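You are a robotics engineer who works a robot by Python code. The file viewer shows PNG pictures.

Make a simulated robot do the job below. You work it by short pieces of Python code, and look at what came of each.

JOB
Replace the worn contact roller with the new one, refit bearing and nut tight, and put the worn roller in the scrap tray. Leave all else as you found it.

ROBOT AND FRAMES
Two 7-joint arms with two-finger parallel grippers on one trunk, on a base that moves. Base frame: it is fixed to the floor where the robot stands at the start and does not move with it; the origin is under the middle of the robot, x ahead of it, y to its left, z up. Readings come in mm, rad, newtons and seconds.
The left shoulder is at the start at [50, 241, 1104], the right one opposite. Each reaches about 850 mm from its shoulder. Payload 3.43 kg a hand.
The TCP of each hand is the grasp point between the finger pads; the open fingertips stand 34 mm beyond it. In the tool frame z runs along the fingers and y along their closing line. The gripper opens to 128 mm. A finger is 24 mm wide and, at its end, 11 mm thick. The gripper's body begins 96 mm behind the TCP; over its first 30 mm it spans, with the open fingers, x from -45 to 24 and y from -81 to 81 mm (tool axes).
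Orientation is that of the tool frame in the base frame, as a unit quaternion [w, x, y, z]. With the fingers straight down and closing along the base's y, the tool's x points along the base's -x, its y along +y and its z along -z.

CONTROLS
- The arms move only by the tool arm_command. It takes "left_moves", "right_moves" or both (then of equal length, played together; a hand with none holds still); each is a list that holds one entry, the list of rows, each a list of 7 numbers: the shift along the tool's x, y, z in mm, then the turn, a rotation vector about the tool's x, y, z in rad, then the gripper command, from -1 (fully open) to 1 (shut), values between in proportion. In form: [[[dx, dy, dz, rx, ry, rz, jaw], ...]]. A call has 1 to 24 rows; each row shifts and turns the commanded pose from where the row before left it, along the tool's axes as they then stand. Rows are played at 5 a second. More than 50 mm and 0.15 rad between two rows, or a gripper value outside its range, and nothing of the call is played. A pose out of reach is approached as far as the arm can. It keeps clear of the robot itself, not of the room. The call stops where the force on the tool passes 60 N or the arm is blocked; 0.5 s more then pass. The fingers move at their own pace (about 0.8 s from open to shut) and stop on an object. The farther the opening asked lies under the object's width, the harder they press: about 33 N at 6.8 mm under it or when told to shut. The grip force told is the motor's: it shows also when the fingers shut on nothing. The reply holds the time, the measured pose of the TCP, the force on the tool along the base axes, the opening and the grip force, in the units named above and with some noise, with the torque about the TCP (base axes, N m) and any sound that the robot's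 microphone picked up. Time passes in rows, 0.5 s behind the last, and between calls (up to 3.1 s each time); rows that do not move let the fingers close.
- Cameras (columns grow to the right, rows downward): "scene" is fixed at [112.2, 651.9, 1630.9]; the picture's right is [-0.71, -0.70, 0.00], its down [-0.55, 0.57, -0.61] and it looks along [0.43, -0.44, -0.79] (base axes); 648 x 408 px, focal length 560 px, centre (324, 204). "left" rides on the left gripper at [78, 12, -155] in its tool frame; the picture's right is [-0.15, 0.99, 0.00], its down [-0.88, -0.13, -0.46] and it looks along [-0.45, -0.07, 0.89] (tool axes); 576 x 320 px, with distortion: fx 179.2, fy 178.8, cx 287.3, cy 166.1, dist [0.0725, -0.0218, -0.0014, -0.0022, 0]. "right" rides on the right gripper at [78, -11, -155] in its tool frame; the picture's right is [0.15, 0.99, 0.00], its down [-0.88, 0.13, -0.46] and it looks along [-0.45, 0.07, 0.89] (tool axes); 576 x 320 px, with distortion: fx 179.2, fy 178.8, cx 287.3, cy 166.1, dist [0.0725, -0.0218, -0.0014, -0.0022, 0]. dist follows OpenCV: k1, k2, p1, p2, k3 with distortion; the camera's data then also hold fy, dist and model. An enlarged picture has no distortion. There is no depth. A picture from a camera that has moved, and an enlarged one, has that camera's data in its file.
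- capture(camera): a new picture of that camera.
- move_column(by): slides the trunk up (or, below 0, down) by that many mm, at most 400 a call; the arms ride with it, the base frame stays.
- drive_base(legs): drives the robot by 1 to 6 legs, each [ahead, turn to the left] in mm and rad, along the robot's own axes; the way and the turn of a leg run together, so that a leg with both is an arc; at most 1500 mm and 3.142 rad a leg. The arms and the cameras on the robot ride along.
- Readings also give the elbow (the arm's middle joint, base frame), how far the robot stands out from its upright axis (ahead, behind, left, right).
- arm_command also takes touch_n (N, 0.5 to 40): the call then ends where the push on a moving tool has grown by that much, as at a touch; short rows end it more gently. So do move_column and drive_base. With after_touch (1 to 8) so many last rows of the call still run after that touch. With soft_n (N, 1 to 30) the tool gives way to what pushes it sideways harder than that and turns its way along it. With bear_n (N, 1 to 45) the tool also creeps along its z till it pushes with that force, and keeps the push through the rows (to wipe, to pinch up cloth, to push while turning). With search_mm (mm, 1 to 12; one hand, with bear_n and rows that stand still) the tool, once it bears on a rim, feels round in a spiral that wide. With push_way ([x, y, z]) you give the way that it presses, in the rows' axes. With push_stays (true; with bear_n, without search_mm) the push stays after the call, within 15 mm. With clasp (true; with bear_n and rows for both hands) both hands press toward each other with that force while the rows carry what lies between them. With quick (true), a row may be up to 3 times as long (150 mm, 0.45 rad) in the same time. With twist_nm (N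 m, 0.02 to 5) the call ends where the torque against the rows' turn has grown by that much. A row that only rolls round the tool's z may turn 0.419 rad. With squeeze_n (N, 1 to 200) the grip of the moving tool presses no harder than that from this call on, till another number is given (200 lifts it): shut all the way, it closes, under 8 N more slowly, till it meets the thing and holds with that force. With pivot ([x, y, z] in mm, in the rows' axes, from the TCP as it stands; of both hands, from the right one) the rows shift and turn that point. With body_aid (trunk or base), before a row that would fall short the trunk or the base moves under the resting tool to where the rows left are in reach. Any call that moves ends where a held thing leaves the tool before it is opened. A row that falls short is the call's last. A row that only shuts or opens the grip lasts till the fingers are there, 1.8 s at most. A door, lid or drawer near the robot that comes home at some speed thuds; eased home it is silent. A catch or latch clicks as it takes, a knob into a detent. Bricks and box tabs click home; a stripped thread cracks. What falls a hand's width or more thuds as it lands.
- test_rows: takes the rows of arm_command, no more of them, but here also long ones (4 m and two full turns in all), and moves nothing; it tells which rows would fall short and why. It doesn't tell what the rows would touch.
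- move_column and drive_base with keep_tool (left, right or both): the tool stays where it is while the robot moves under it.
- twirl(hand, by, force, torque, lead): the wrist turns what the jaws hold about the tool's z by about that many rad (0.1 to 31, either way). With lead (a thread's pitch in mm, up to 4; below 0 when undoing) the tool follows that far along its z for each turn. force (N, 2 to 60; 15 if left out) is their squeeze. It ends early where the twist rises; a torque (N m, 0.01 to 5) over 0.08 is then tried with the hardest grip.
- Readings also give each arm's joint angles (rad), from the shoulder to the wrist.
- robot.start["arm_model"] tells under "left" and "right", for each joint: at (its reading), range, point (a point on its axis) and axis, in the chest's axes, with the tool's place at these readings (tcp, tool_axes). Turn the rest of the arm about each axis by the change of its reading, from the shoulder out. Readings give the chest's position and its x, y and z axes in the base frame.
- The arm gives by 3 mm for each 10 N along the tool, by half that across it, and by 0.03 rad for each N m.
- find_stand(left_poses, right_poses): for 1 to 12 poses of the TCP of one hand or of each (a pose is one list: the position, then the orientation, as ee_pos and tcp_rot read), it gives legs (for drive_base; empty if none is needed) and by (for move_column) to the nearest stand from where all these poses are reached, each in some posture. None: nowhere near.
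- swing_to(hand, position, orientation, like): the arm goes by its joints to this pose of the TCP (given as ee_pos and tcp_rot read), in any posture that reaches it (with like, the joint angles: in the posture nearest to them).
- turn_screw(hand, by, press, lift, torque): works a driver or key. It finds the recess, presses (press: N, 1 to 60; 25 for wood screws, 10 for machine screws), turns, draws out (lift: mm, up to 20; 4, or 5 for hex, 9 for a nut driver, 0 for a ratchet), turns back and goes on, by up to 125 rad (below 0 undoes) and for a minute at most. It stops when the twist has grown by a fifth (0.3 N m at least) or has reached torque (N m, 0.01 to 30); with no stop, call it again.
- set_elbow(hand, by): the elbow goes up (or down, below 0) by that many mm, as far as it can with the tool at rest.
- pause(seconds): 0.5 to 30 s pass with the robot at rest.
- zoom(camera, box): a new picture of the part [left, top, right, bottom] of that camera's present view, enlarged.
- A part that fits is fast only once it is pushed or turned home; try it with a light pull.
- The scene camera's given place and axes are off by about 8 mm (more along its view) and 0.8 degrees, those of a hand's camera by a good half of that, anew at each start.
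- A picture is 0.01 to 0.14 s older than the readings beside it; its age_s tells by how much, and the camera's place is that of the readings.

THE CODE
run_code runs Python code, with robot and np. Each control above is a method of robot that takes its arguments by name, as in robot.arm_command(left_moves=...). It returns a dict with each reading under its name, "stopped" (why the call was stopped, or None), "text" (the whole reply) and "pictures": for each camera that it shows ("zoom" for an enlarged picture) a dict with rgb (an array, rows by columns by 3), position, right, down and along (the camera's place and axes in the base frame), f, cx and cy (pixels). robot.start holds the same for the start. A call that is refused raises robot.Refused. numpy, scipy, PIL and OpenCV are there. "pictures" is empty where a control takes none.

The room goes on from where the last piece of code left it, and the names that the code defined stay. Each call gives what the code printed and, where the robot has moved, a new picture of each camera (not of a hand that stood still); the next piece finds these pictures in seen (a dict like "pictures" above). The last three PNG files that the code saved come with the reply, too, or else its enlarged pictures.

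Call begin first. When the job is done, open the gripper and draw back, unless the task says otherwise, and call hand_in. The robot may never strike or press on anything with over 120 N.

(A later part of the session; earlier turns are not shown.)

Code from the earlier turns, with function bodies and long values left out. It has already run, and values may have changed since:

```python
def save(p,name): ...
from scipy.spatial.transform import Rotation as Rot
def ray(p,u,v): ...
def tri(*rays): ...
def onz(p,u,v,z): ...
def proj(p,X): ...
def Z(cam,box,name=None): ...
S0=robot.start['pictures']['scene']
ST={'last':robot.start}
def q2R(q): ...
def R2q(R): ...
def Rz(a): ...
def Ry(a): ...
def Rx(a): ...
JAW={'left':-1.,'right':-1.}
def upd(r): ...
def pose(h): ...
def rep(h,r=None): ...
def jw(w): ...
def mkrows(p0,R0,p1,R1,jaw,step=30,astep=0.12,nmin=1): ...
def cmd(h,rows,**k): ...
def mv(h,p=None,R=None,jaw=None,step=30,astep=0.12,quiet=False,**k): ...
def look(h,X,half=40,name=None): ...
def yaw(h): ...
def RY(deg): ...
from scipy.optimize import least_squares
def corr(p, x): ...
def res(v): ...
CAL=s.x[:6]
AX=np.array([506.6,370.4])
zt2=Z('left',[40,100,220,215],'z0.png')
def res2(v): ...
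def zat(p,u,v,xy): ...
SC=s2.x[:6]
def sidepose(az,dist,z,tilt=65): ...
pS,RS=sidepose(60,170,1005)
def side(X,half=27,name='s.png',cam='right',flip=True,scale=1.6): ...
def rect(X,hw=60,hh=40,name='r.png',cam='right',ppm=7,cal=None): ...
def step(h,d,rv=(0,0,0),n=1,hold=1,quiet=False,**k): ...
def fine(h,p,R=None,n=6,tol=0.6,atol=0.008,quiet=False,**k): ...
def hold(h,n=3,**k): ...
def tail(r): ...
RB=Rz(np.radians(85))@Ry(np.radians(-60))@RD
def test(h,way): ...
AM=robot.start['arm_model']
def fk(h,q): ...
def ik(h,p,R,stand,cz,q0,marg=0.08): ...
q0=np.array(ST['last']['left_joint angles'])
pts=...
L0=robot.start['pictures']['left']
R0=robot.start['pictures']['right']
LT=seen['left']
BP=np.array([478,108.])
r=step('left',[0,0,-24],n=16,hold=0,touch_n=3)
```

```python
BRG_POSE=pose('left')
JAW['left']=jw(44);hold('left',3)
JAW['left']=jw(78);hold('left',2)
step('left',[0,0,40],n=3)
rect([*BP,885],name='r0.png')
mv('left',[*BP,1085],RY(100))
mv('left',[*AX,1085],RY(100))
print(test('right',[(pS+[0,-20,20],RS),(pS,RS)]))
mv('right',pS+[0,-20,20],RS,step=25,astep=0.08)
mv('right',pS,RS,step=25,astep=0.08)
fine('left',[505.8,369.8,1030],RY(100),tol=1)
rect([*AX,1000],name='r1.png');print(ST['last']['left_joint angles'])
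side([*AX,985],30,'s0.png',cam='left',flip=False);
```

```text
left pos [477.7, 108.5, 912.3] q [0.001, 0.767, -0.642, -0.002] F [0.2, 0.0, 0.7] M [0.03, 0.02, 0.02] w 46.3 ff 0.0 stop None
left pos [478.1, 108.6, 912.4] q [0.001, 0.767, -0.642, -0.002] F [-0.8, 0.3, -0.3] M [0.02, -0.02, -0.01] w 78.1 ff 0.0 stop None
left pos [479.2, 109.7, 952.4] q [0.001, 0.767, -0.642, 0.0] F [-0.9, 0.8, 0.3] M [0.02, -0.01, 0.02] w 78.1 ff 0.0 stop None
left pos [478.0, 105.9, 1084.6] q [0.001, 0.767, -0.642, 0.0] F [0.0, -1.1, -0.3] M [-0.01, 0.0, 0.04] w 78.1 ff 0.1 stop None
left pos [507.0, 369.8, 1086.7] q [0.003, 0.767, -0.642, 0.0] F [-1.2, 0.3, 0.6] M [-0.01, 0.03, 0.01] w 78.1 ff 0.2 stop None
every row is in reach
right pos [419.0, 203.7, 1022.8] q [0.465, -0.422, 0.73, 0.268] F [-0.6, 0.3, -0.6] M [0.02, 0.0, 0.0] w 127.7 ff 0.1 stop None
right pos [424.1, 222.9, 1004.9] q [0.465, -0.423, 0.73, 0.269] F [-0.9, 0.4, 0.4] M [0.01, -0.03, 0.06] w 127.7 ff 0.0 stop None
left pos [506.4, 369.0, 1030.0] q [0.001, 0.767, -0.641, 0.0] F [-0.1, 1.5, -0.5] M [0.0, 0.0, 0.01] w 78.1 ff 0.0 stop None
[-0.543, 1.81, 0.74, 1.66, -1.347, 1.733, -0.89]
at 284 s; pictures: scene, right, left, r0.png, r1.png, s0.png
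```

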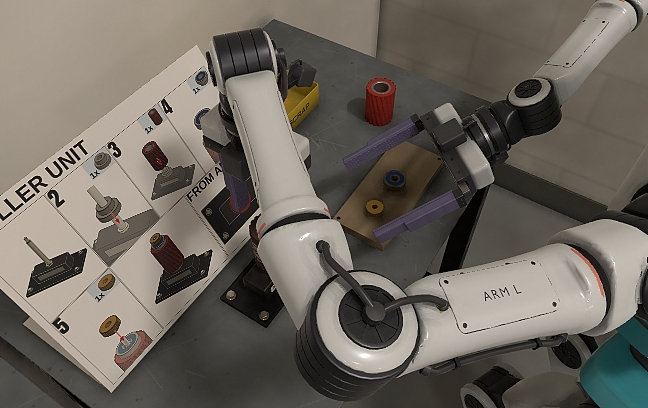

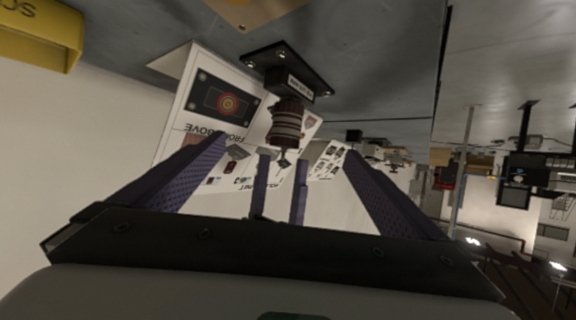

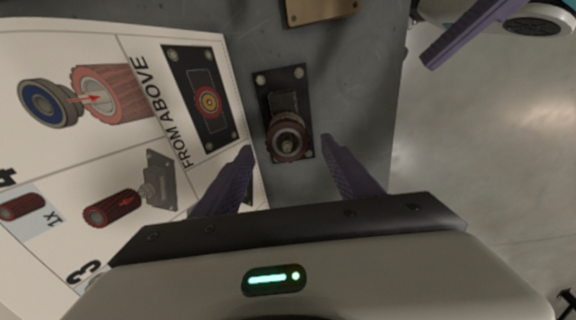

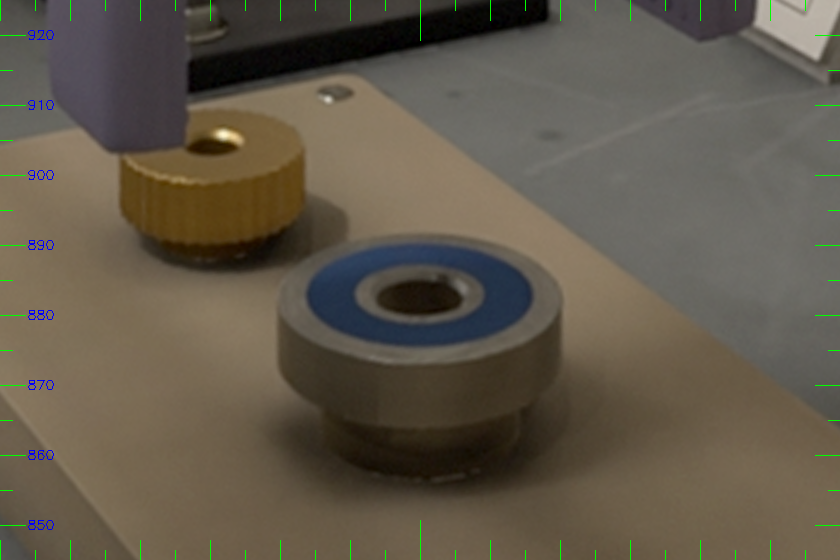

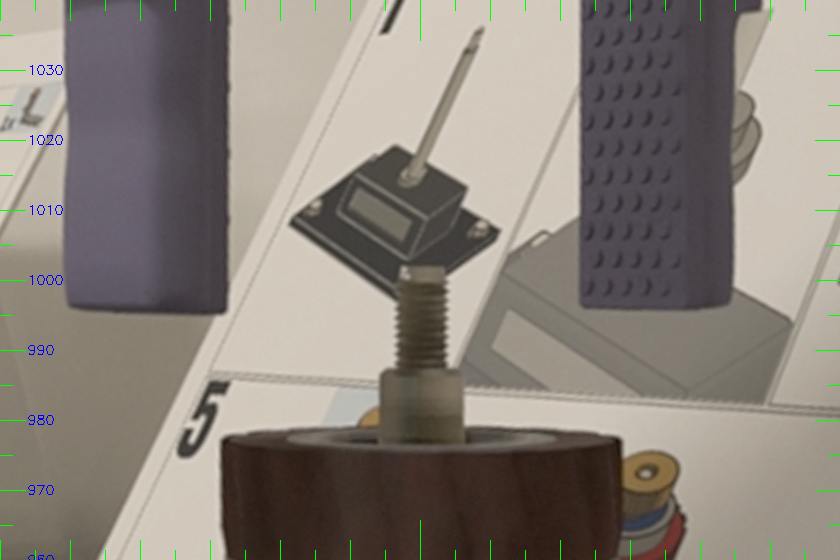

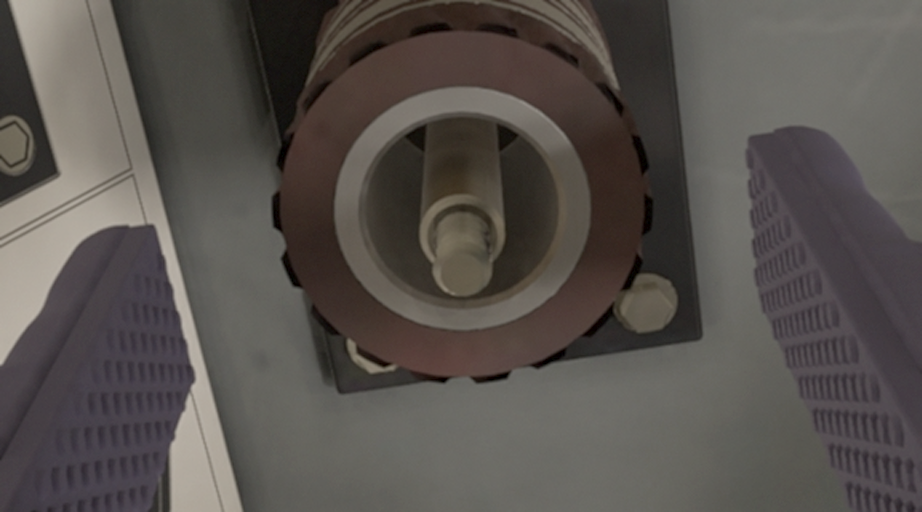

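```python
mv('left',[505.8,369.8,978],RY(100),step=12,touch_n=6)
fine('left',[505.6,369.8,975],RY(100),tol=0.8)
rect([*AX,925],hw=60,hh=50,name='r0.png')
JAW['left']=1.0
hold('left',6,squeeze_n=30)
ROL_GRIP=pose('left')
for i in range(4):
    r=step('left',[0,0,6],n=3,hold=2,touch_n=15)
    if r['stopped']: break
rect([*AX,925],hw=60,hh=50,name='r1.png');
```

```text
left pos [505.4, 370.9, 977.9] q [0.001, 0.767, -0.641, -0.001] F [0.3, -0.5, -0.1] M [0.0, 0.01, -0.02] w 78.1 ff 0.0 stop None
left pos [505.2, 368.8, 975.1] q [-0.005, 0.768, -0.641, -0.001] F [0.2, 0.0, -0.6] M [-0.03, 0.0, 0.0] w 78.1 ff 0.1 stop None
left pos [505.5, 368.9, 975.1] q [-0.001, 0.768, -0.64, -0.002] F [0.9, -0.3, -0.2] M [-0.03, -0.01, 0.0] w 54.5 ff 33.3 stop None
left pos [506.2, 369.4, 981.7] q [-0.001, 0.768, -0.64, -0.002] F [-0.4, -0.5, -1.6] M [0.02, 0.01, 0.0] w 54.5 ff 32.6 stop None
left pos [505.5, 369.9, 986.6] q [-0.001, 0.768, -0.64, -0.002] F [0.4, -0.4, -2.3] M [0.05, 0.0, -0.01] w 54.5 ff 32.6 stop None
left pos [504.3, 369.9, 992.2] q [-0.001, 0.768, -0.64, -0.002] F [0.0, -0.6, -2.0] M [0.02, 0.02, 0.0] w 54.5 ff 32.5 stop None
left pos [504.8, 370.0, 998.9] q [-0.002, 0.768, -0.64, -0.001] F [-0.8, -0.8, -2.9] M [0.03, 0.01, -0.01] w 54.5 ff 33.1 stop None
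at 296 s; pictures: scene, left, r0.png, r1.png
```

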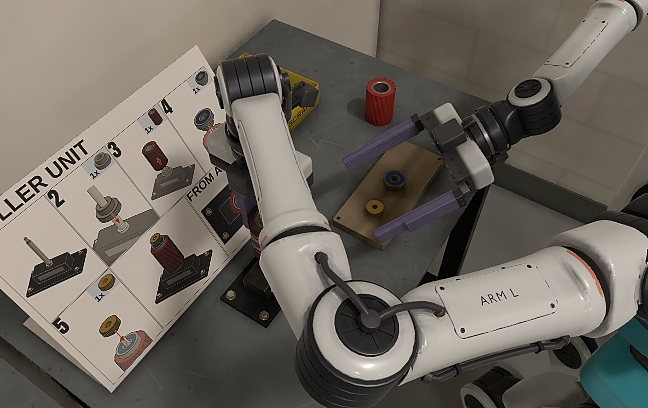

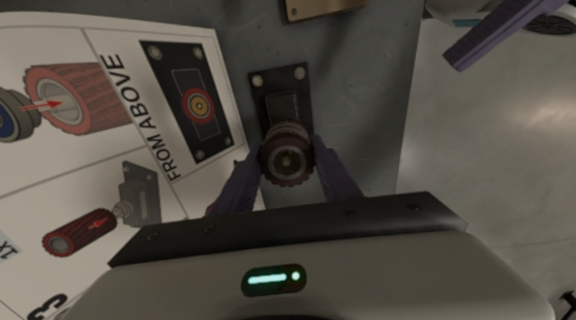

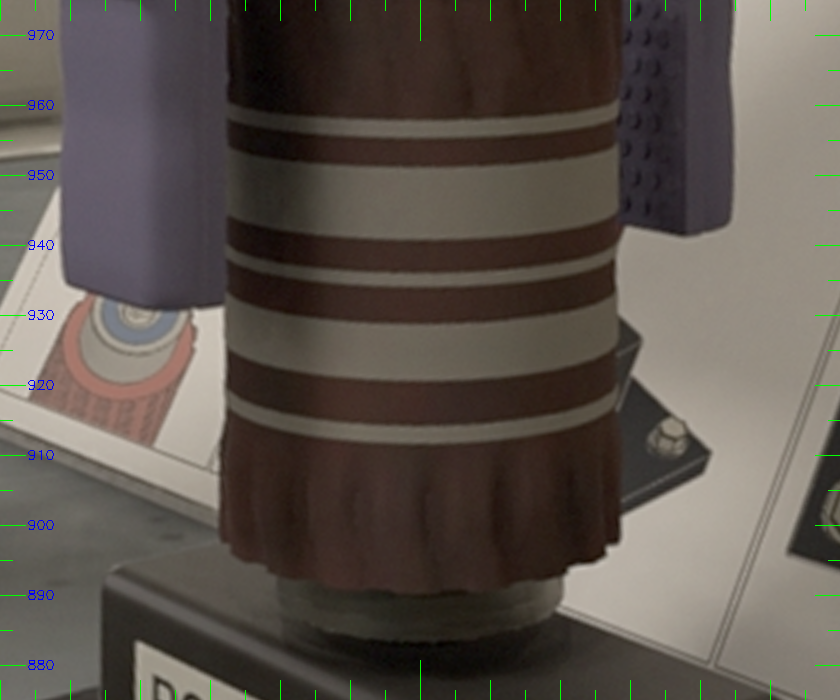

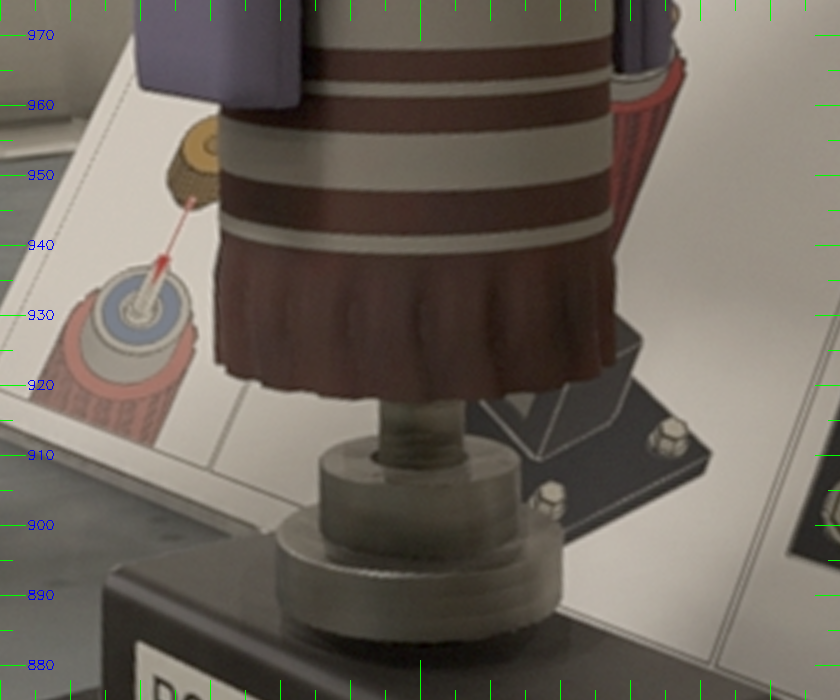

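```python
r=mv('left',[505.8,369.8,1110],RY(100),step=10,touch_n=10)
rect([*AX,1000],name='r0.png')
mv('right',[380,-60,1100],RB,step=25,astep=0.08)
c=corr(LT,CAL)
tr=[onz(c,u,v,897) for u,v in [(30,56),(103,133),(178,95),(109,-3)]]
print(np.round(tr,1),np.mean(tr,0))
for a,b in [((30,56),(129,243)),((103,133),(305,298)),((178,95),(331,130))]: print(tri(ray(c,*a),ray(corr(zt2,CAL),*b)))
q0=np.array(ST['last']['left_joint angles'])
pts=dict(nr=(612,-10,925),nrH=(612,-10,1080),tray=(805,117,925),trayH=(805,117,1060))
for st in [(121,-31,-0.5),(145,-37,-0.5),(145,-37,-0.42)]:
    print(st,{k:(lambda a:(a[0],a[1].round(2).tolist()))(ik('left',p,RY(100),st,1148,q0,0.15)) for k,p in pts.items()})
```

```text
left pos [506.5, 370.7, 1110.0] q [-0.002, 0.764, -0.645, 0.002] F [0.5, -0.6, -2.5] M [0.01, -0.01, -0.02] w 54.5 ff 33.2 stop None
right pos [378.5, -60.2, 1101.7] q [0.367, -0.585, 0.639, 0.339] F [-1.0, 0.2, -0.5] M [0.06, 0.01, 0.03] w 127.7 ff 0.1 stop None
[[920.1  64.9 897. ]
 [891.  208.5 897. ]
 [711.9 174.1 897. ]
 [740.8  29.  897. ]] [815.96714846 119.12285937 897.        ]
(array([915.8207474 ,  65.16936681, 898.67220625]), [1.7, 1.7])
(array([884.71773419, 207.68715874, 901.19384982]), [1.4, 1.4])
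(array([710.5112813 , 173.06780203, 895.18911222]), [2.3, 2.3])
(121, -31, -0.5) {'nr': (0.0, [-0.96, 2.28, 0.85, 1.97, -1.29, 1.22, 0.02]), 'nrH': (0.0, [-0.65, 2.34, 0.91, 1.81, -0.98, 1.52, -0.11]), 'tray': (0.0, [-1.0, 2.31, 0.56, 1.2, -0.98, 1.23, -0.82]), 'trayH': (0.0, [-0.92, 2.29, 0.88, 1.06, -1.13, 1.63, -0.82])}
(145, -37, -0.5) {'nr': (0.0, [-0.94, 2.25, 0.84, 2.07, -1.32, 1.22, 0.09]), 'nrH': (0.0, [-0.6, 2.31, 0.91, 1.91, -0.97, 1.51, -0.06]), 'tray': (0.0, [-1.0, 2.18, 0.71, 1.35, -1.17, 1.29, -0.71]), 'trayH': (0.0, [-0.84, 2.22, 0.86, 1.22, -1.15, 1.63, -0.74])}
(145, -37, -0.42) {'nr': (0.0, [-0.99, 2.37, 0.89, 1.99, -1.28, 1.19, 0.05]), 'nrH': (0.0, [-0.67, 2.42, 0.96, 1.83, -0.95, 1.48, -0.1]), 'tray': (0.0, [-1.0, 2.4, 0.56, 1.25, -0.95, 1.19, -0.8]), 'trayH': (0.0, [-0.94, 2.36, 0.91, 1.12, -1.11, 1.61, -0.78])}
at 304 s; pictures: scene, right, left, r0.png
```

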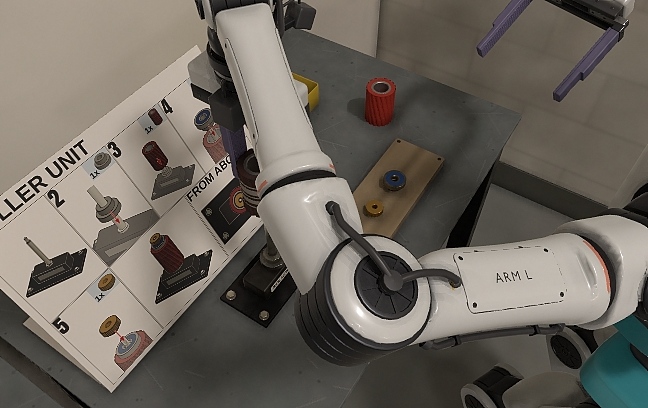

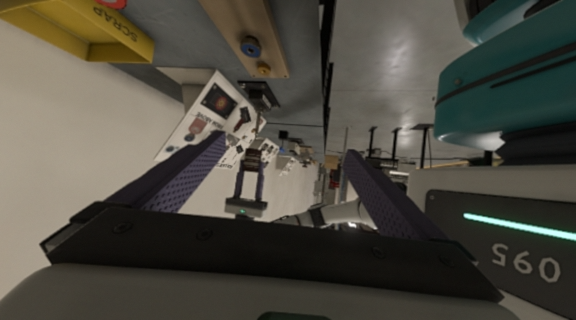

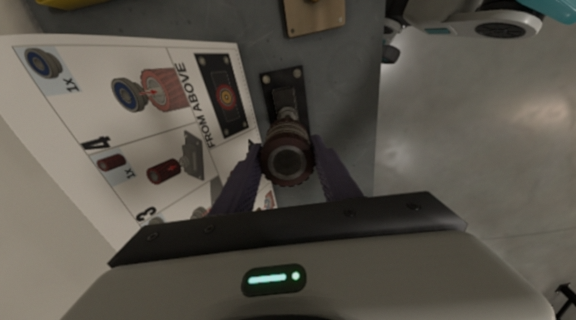

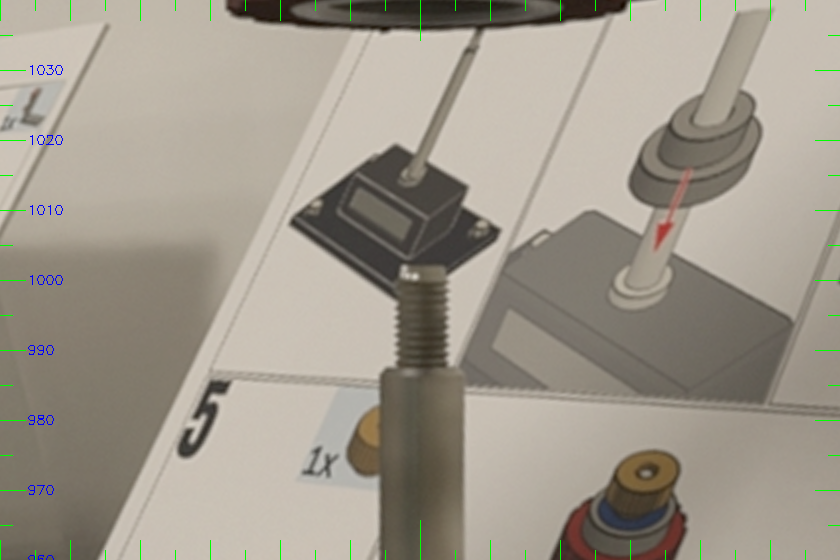

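```python
mv('left',[520,200,1110],RY(100),step=25)
r=upd(robot.drive_base(legs=[[130,0],[0,-0.25]]));print(r['text'])
print(test('left',[([795,115,1080],RY(100)),([795,115,920],RY(100))]))
```

```text
left pos [517.9, 198.6, 1109.4] q [0.002, 0.766, -0.643, -0.001] F [0.2, 0.7, -2.1] M [-0.02, -0.01, 0.0] w 54.5 ff 33.3 stop None
clock: 308.3
left_ee_pos: [676.6, 36.7, 1110.1]
left_tcp_rot: [-0.001, -0.682, 0.731, 0.001]
left_ft_force: [0.2, -0.4, -2.6]
left_moment: [0.0, 0.03, 0.01]
left_gripper_width: 54.5
left_finger_force: 33.0
left_joint angles: [-0.648, 2.288, 0.892, 1.587, -1.012, 1.653, -0.593]
left_elbow: [512.8, 284.9, 1311.5]
right_ee_pos: [479.5, -180.5, 1101.6]
right_tcp_rot: [0.406, -0.503, 0.705, 0.291]
right_ft_force: [-0.1, 0.7, 0.2]
right_moment: [0.01, 0.0, -0.03]
right_gripper_width: 127.7
right_finger_force: 0.1
right_joint angles: [2.489, 0.428, -2.496, 1.927, -2.599, -0.73, -1.827]
right_elbow: [165.9, -461.0, 1366.1]
trunk travel left (down, up): [-318.0, 83.0]
robot x, y, heading: [126.3, -32.5, -0.492]
stands out: [522.0, 280.0, 538.0, 428.0]
chest position: [126.8, -31.5, 1146.7]
chest axes: [[0.8803, -0.4744, -0.0002], [0.4744, 0.8803, -0.0002], [0.0003, 0.0, 1.0]]
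every row is in reach
at 308 s; pictures: scene, right, left
```

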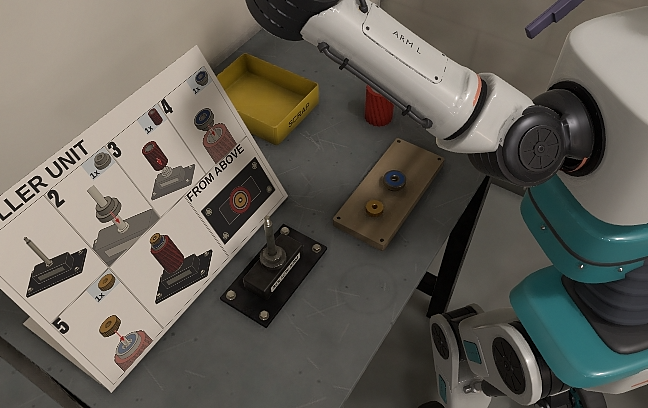

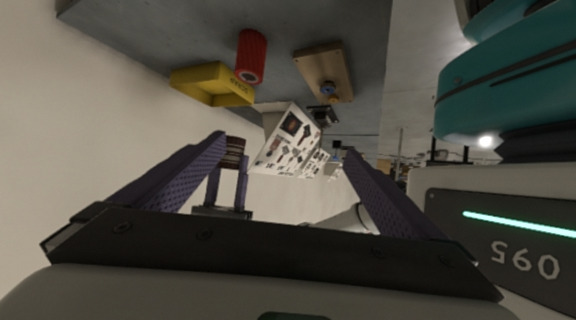

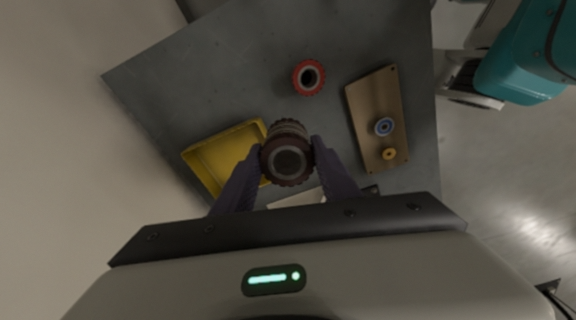

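```python
c=corr(seen['left'],CAL)
print('table rear',onz(c,102,76,850),onz(c,205,212,850))
n1=side([612,-10,920],27,'s0.png',cam='left',flip=False)
TP=np.array([797,116.])
mv('left',[*TP,1060],RY(100),step=20)
mv('left',[*TP,1000],RY(100),step=15,touch_n=8)
print(ST['last']['left_elbow'],ST['last']['left_joint angles'])
side([780,130,1020],70,'s1.png');
```

```text
table rear [1018.95525657 -107.15484075  850.        ] [975.50475095 264.05665522 850.        ]
left pos [797.0, 115.7, 1059.2] q [0.001, 0.766, -0.643, -0.001] F [-0.3, 0.2, -1.7] M [0.04, -0.01, 0.02] w 54.5 ff 33.0 stop None
left pos [798.6, 116.5, 999.6] q [0.001, 0.766, -0.643, -0.001] F [-0.4, 0.6, -1.1] M [0.0, -0.01, 0.01] w 54.5 ff 33.0 stop None
[548.2, 276.8, 1259.4] [-0.932, 2.25, 0.77, 1.213, -1.112, 1.47, -0.766]
at 313 s; pictures: scene, left, s0.png, s1.png
```

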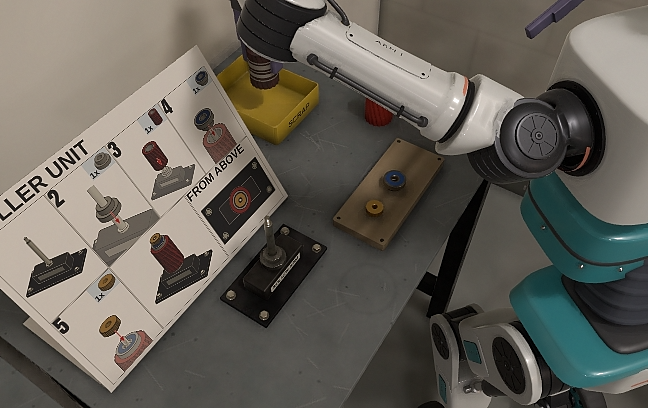

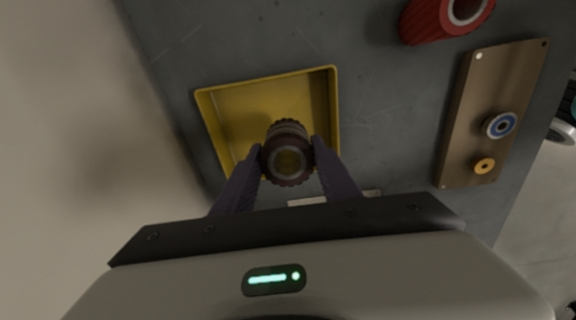

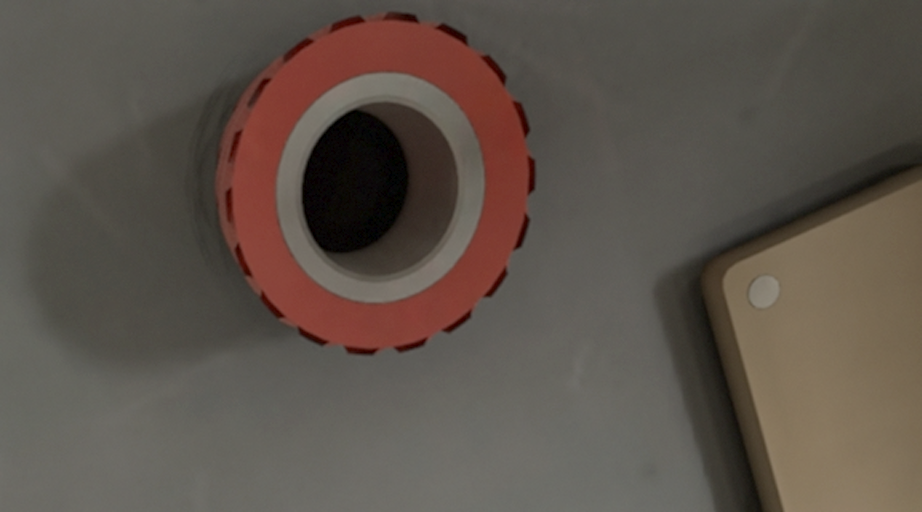

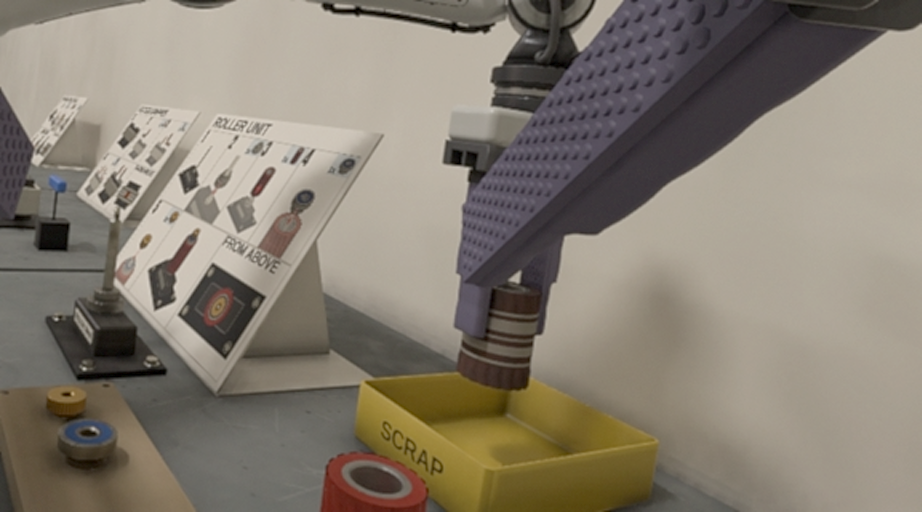

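```python
mv('left',[*TP,945],RY(100),step=12,touch_n=8)
r=step('left',[0,0,-30],n=20,hold=0,touch_n=4)
print(ST['last']['left_elbow'],ST['last']['left_joint angles'])
side([780,130,930],45,'s1.png');
```

```text
left pos [796.6, 116.9, 945.9] q [-0.001, 0.766, -0.643, 0.0] F [0.5, -0.5, -2.6] M [0.02, 0.0, -0.01] w 54.5 ff 33.1 stop None
left pos [794.7, 114.6, 925.8] q [-0.002, 0.766, -0.643, 0.0] F [0.0, -0.1, 0.7] M [-0.01, 0.07, 0.02] w 54.5 ff 32.7 stop stopped in row 17 (left hand): the force on the tool changed by as much as was asked; the commanded pose now lies on the row's line, as far along as the tool got
[552.9, 274.8, 1246.7] [-0.995, 2.262, 0.63, 1.285, -1.073, 1.25, -0.75]
at 320 s; pictures: scene, left, s1.png
```

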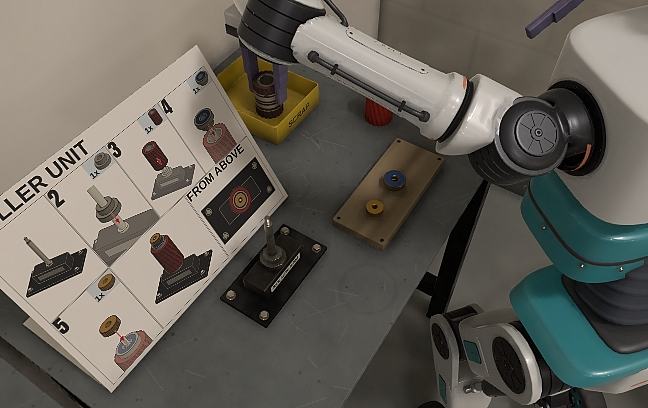

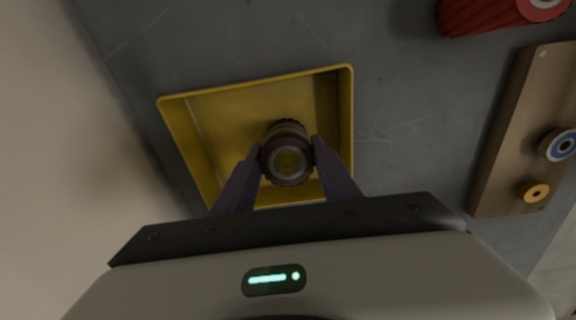

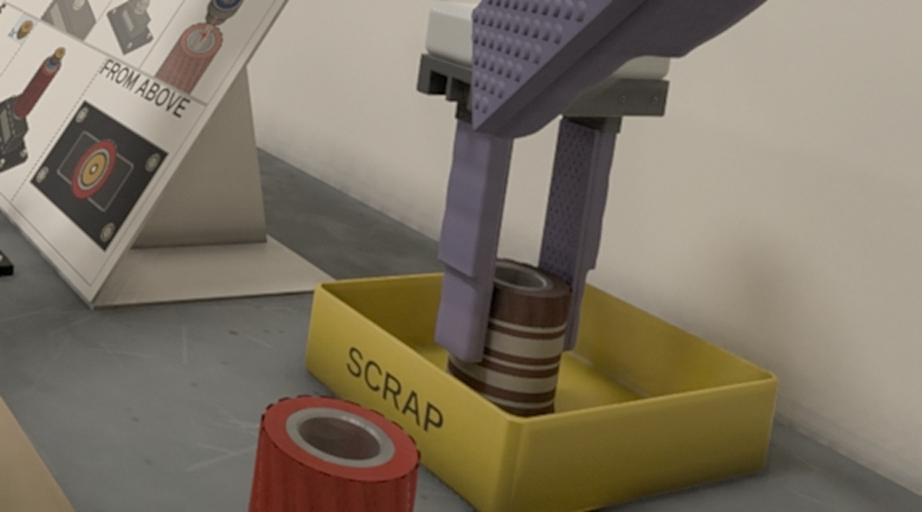

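```python
JAW['left']=jw(60);hold('left',3)
JAW['left']=jw(80);hold('left',2)
p=pose('left')[0]
mv('left',[p[0],p[1],1040],RY(100),step=20)
NRp=onz(corr(n1,CAL),381,187,929);print(NRp)
print(test('left',[([*NRp[:2],1020],RY(100)),([*NRp[:2],922],RY(100))]))
mv('left',[*NRp[:2],1020],RY(100),step=25)
fine('left',[*NRp[:2],985],RY(100),tol=1)
n2=side([*NRp[:2],925],30,'s0.png',cam='left',flip=False)
rect([*NRp[:2],915],hw=70,hh=60,ppm=5,name='r0.png');
```

```text
left pos [796.2, 115.2, 925.3] q [-0.002, 0.766, -0.643, 0.0] F [-0.6, 0.0, 0.2] M [0.01, 0.01, -0.05] w 59.9 ff 0.2 stop None
left pos [796.2, 115.2, 925.3] q [-0.002, 0.766, -0.643, 0.0] F [0.3, 0.9, 0.2] M [-0.01, -0.02, -0.01] w 79.7 ff 0.1 stop None
left pos [792.9, 114.9, 1041.5] q [-0.001, 0.766, -0.643, 0.0] F [-0.3, 0.1, -0.7] M [-0.01, -0.03, 0.01] w 79.7 ff 0.0 stop None
[625.16343465 -22.00694723 929.        ]
every row is in reach
left pos [626.0, -21.6, 1018.6] q [-0.001, 0.766, -0.643, 0.001] F [0.4, 0.0, -0.5] M [-0.01, 0.03, 0.04] w 79.7 ff 0.1 stop None
left pos [624.1, -20.8, 984.7] q [0.001, 0.768, -0.64, 0.001] F [0.3, 0.3, 0.1] M [-0.01, 0.02, 0.01] w 79.7 ff 0.0 stop None
at 330 s; pictures: scene, left, s0.png, r0.png
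```

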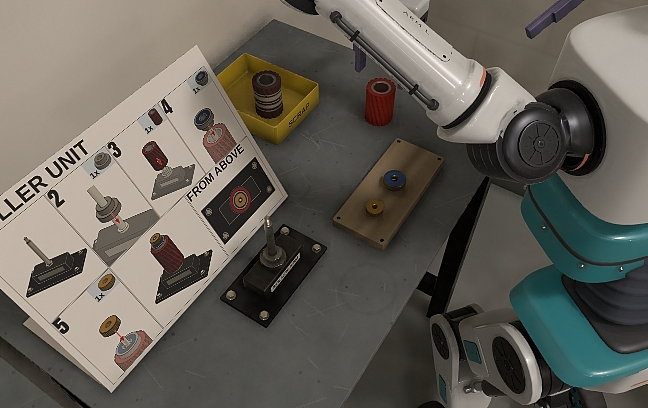

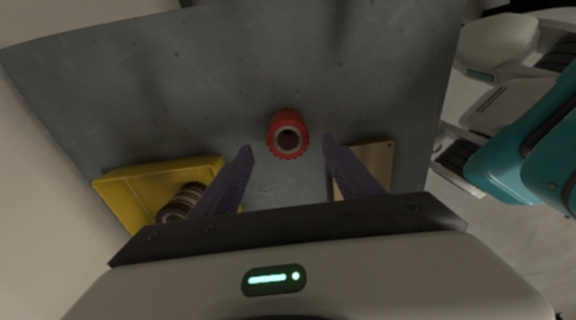

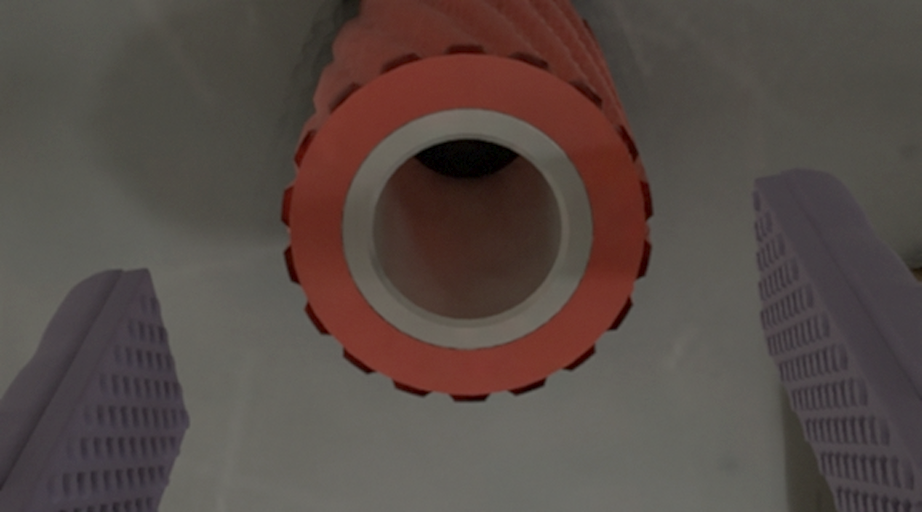

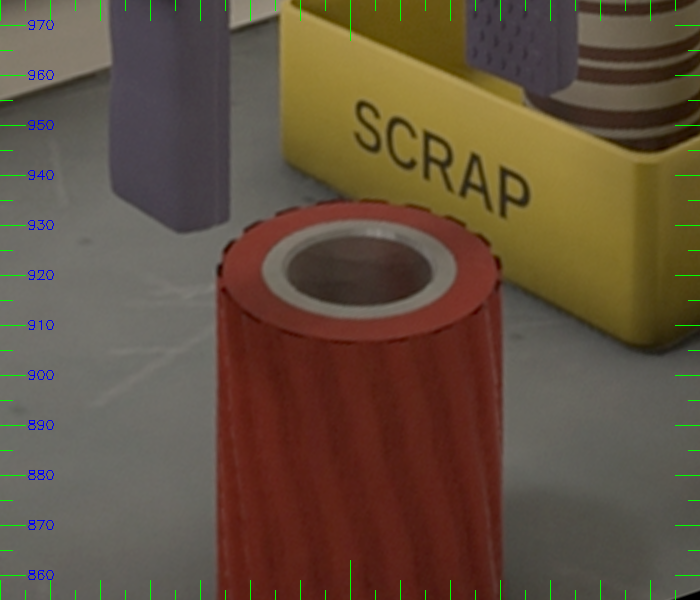

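```python
for z in (925,927.5,930): print(onz(corr(n2,CAL),468,229,z),onz(corr(n1,CAL),381,187,z))
print('ring dia',np.linalg.norm(onz(corr(n2,CAL),343,229,927.5)-onz(corr(n2,CAL),594,229,927.5)))
NRp=onz(corr(n2,CAL),468,229,927.5)
mv('left',[*NRp[:2],928],RY(100),step=12,touch_n=5)
fine('left',[*NRp[:2],923.5],RY(100),tol=0.7,atol=0.006)
n3=side([*NRp[:2],927],36,'s0.png',cam='left',flip=False)
```

```text
[624.11291418 -24.11350562 925.        ] [624.74636324 -21.83265339 925.        ]
[624.14857278 -24.95036252 927.5       ] [625.00703287 -21.94158704 927.5       ]
[624.18423139 -25.78721942 930.        ] [625.2677025  -22.05052069 930.        ]
ring dia 36.674614450395175
left pos [624.9, -25.6, 927.0] q [0.0, 0.766, -0.643, 0.0] F [0.6, 0.2, -0.6] M [-0.02, -0.01, 0.03] w 79.7 ff 0.1 stop None
left pos [623.8, -25.3, 923.0] q [0.0, 0.765, -0.643, 0.001] F [-0.5, 0.0, 0.3] M [0.03, 0.01, 0.01] w 79.7 ff 0.1 stop None
at 336 s; pictures: scene, left, s0.png
```

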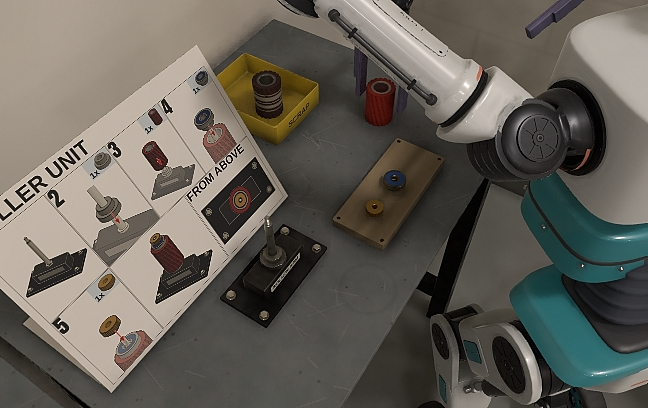

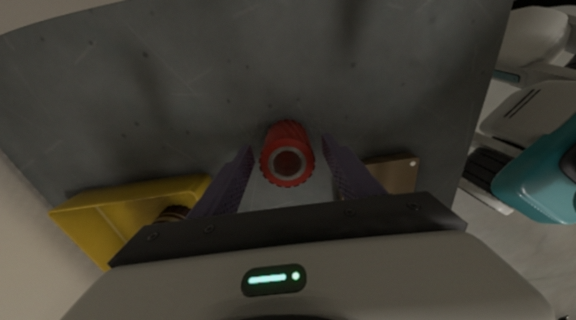

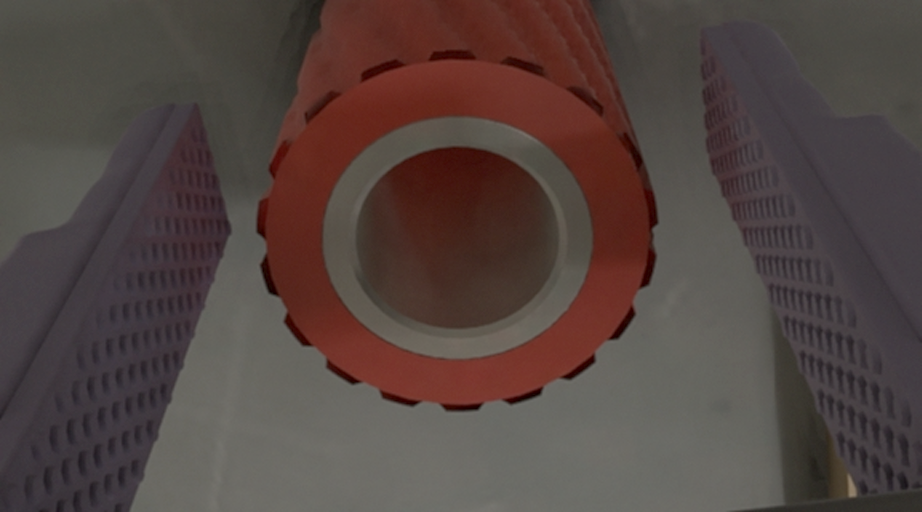

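```python
print(tri(ray(corr(n3,CAL),458,237),ray(corr(n2,CAL),468,229),ray(corr(n1,CAL),381,187)),onz(corr(n3,CAL),458,237,927.5))
JAW['left']=jw(60);hold('left',2)
JAW['left']=1.0
hold('left',6,squeeze_n=30)
NR_GRIP=pose('left')
step('left',[0,0,20],n=4,hold=2)
mv('left',[*NRp[:2],1110],RY(100),step=25)
n4=side(pose('left')[0]+[0,0,4],36,'s0.png',cam='left',flip=False);n4['tp'],n4['tR']=pose('left')
```

```text
(array([624.01616421, -21.7256772 , 919.47535525]), [0.4, 0.5, 0.2]) [623.92487877 -25.20667044 927.5       ]
left pos [623.5, -25.1, 923.4] q [0.0, 0.765, -0.643, 0.001] F [-0.8, 0.1, 0.0] M [0.04, -0.02, 0.01] w 59.8 ff 0.1 stop None
left pos [623.8, -25.1, 923.4] q [0.0, 0.765, -0.643, 0.001] F [0.2, 0.4, 0.5] M [-0.05, 0.02, 0.02] w 55.2 ff 32.8 stop None
left pos [624.3, -24.8, 942.4] q [0.001, 0.765, -0.643, 0.001] F [1.0, 0.7, -2.7] M [0.0, 0.02, 0.01] w 55.2 ff 33.3 stop None
left pos [626.0, -23.5, 1109.4] q [0.001, 0.765, -0.643, 0.001] F [-0.4, 0.1, -1.8] M [0.0, 0.02, 0.02] w 55.2 ff 32.8 stop None
at 342 s; pictures: scene, left, s0.png
```

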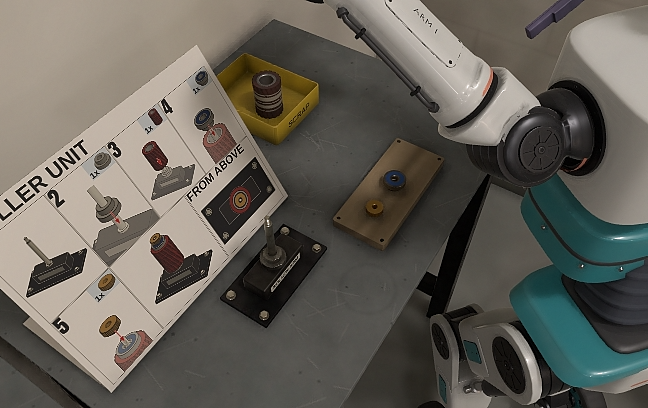

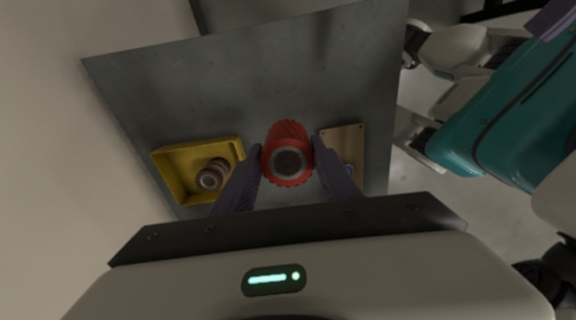

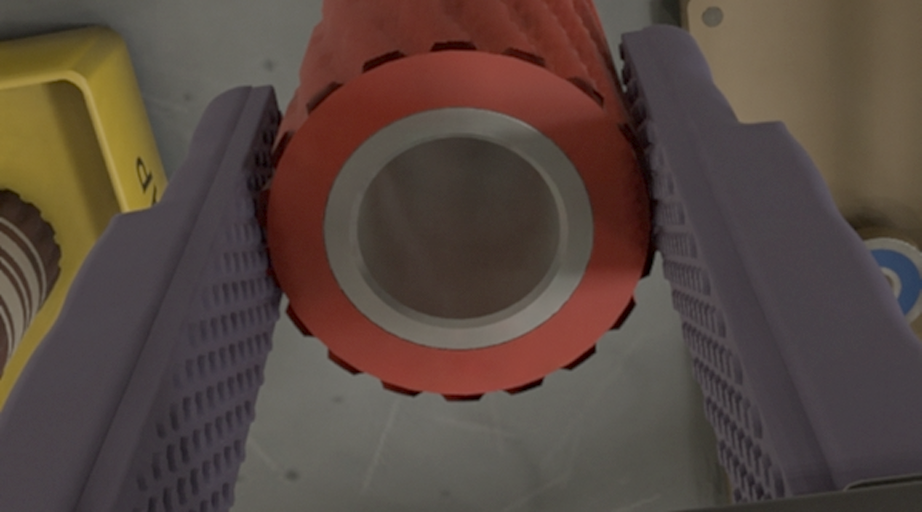

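```python
r=upd(robot.drive_base(legs=[[0,0.24],[-130,0]]));tail(r);print(r['robot x, y, heading'])
mv('left',[505.8,369.8,1110],RY(100),step=25)
print(test('right',[(pS+[0,-20,20],RS),(pS,RS)]))
mv('right',pS+[0,-20,20],RS,step=25,astep=0.08)
mv('right',pS,RS,step=25,astep=0.08)
fine('left',[505.8,369.8,1095],RY(100),tol=0.7,atol=0.006)
rect([*AX,1030],hw=60,hh=55,name='r0.png');
```

```text
left_ee_pos: [483.2, 125.4, 1110.0]
left_tcp_rot: [-0.001, 0.838, -0.545, -0.002]
left_ft_force: [-0.8, -0.5, -2.4]
left_moment: [0.01, -0.07, -0.01]
left_gripper_width: 55.2
left_finger_force: 32.9
[2.7, -1.2, -0.259]
left pos [505.7, 371.0, 1109.8] q [-0.002, 0.766, -0.643, 0.0] F [0.1, -0.1, -1.4] M [-0.02, -0.02, 0.01] w 55.2 ff 33.0 stop None
every row is in reach
right pos [421.8, 204.5, 1026.1] q [0.464, -0.422, 0.732, 0.267] F [0.3, 0.4, 0.1] M [-0.02, 0.01, -0.01] w 127.7 ff 0.1 stop None
right pos [422.6, 222.0, 1003.7] q [0.468, -0.421, 0.729, 0.269] F [0.4, 0.5, -0.5] M [-0.01, -0.02, -0.01] w 127.7 ff 0.0 stop None
left pos [505.3, 370.4, 1095.1] q [0.0, 0.766, -0.643, 0.001] F [0.9, 0.4, -2.1] M [0.01, -0.04, 0.01] w 55.2 ff 32.9 stop None
at 354 s; pictures: scene, right, left, r0.png
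```

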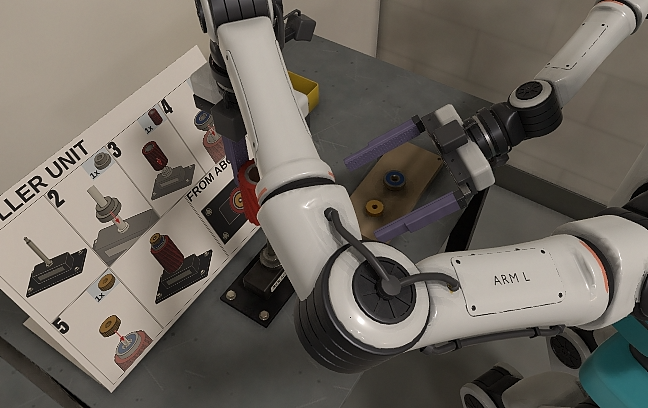

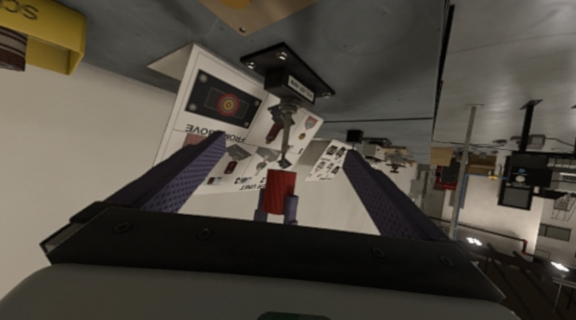

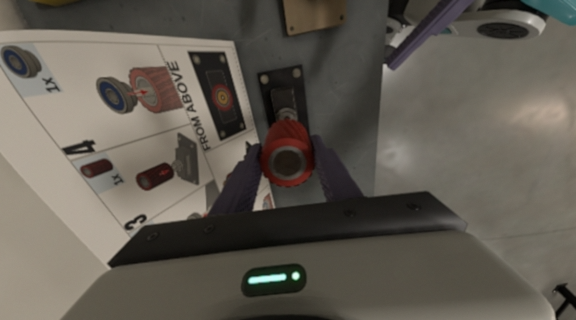

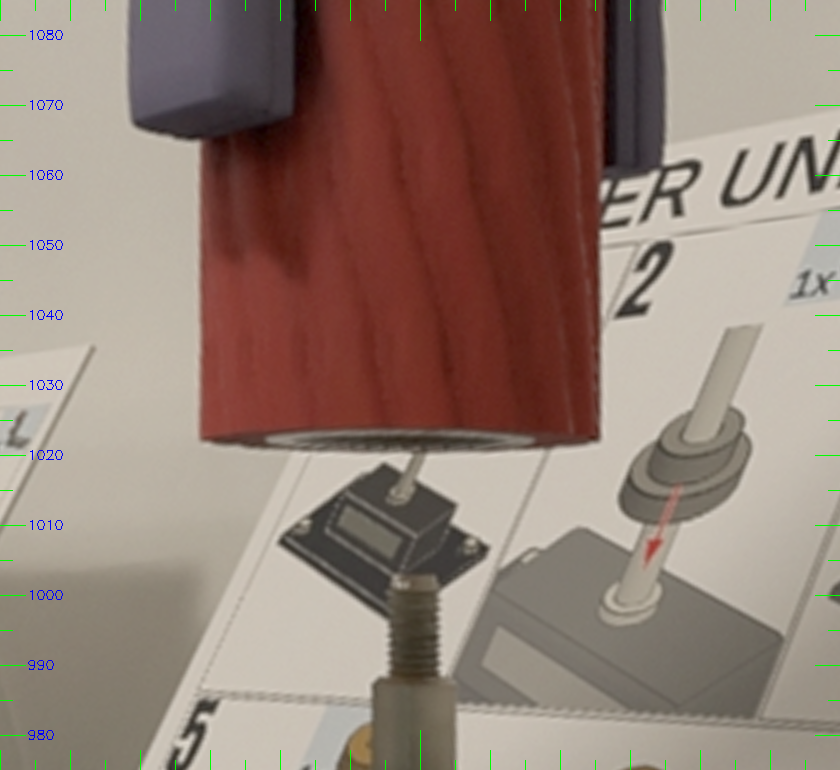

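```python
RX=np.array([506.8,369.6])
mv('left',[*RX,1000],RY(100),step=8,touch_n=6)
fine('left',[*RX,990],RY(100),tol=0.6,atol=0.006,touch_n=6)
rect([*AX,925],hw=60,hh=40,name='r0.png')
n5=side([*AX,995],30,'s0.png',cam='left',flip=False);n5['tp'],n5['tR']=pose('left')
zq=Z('scene',[215,215,323,283],'z0.png')
```

```text
left pos [509.1, 369.4, 998.2] q [0.0, 0.766, -0.643, 0.0] F [0.3, 0.4, -1.8] M [-0.05, -0.01, 0.03] w 55.2 ff 33.2 stop None
left pos [507.1, 369.9, 989.9] q [0.001, 0.766, -0.642, 0.001] F [-0.4, 0.1, -2.3] M [0.02, -0.04, 0.04] w 55.2 ff 32.8 stop None
at 363 s; pictures: scene, left, r0.png, s0.png, z0.png
```

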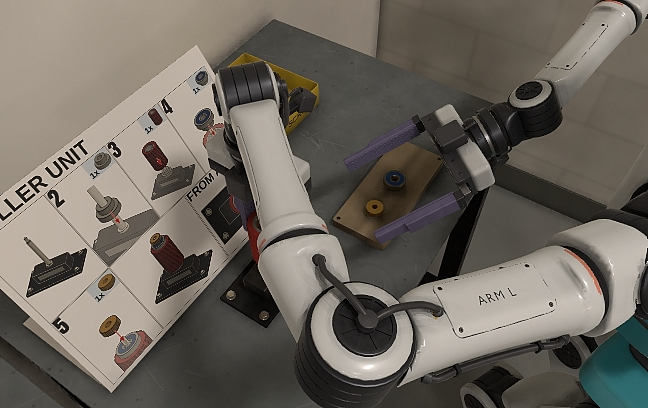

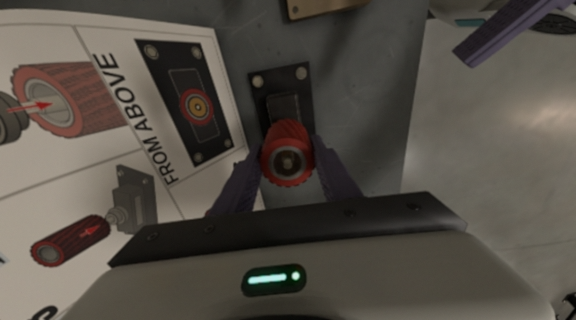

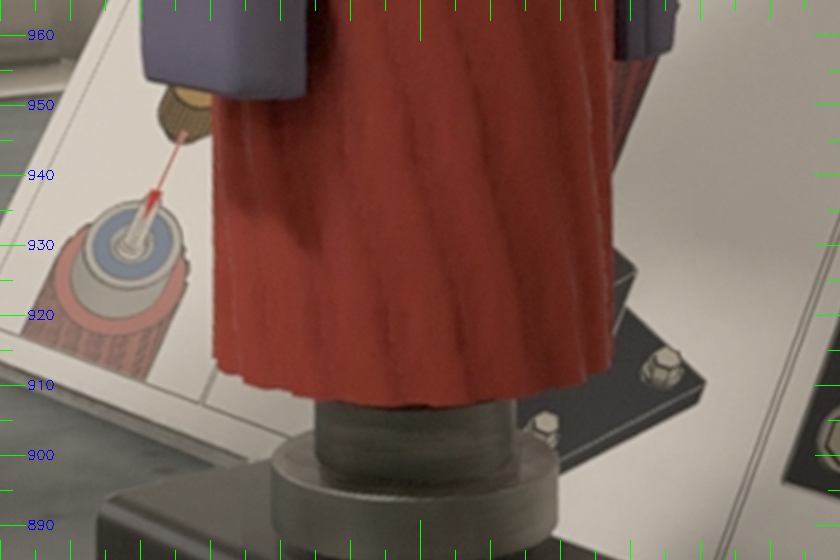

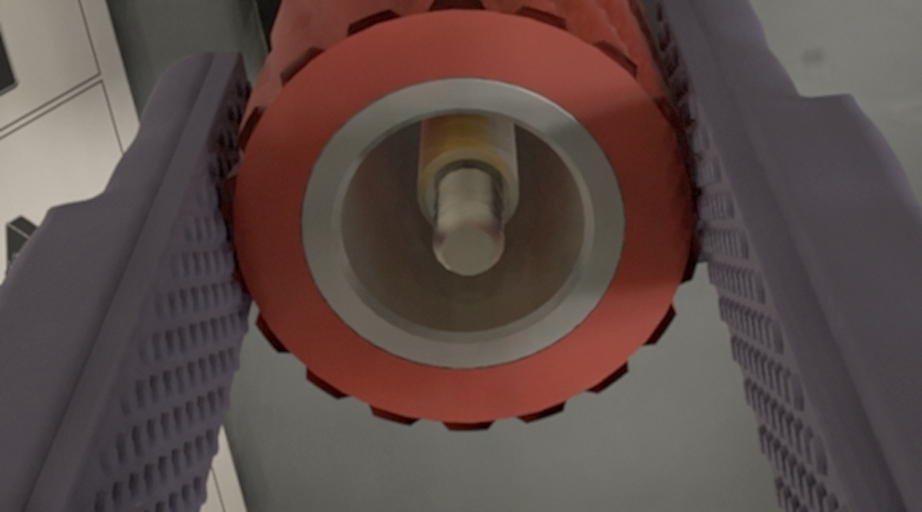

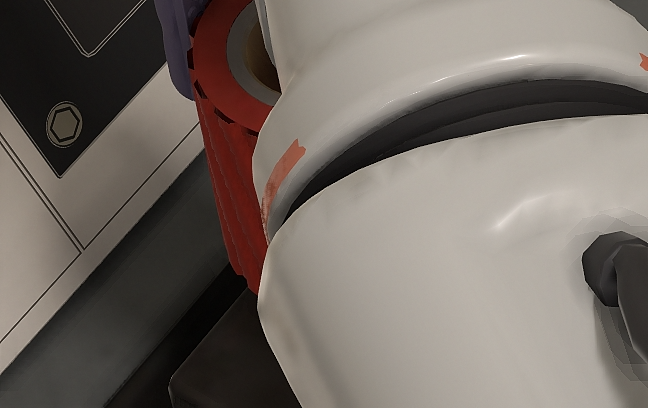

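```python
c=corr(n5,CAL)
ring=(onz(c,463,78,991)+onz(c,463,367,991))/2;ring2=(onz(c,302,222,991)+onz(c,624,222,991))/2
tip=onz(c,469,247,999.7);sh=(onz(c,418,195,984.7)+onz(c,519,195,984.7))/2
print(ring,ring2,tip,sh,'dia',np.linalg.norm(onz(c,463,78,991)-onz(c,463,367,991)),np.linalg.norm(onz(c,302,222,991)-onz(c,624,222,991)))
```

```text
[505.9855578 370.944624  991.       ] [506.00400303 370.00809008 991.        ] [505.38356109 368.80983658 999.7       ] [505.36051843 369.50686794 984.7       ] dia 36.84149015547587 36.85400996804554
at 363 s; pictures: none, as the robot has not moved
```

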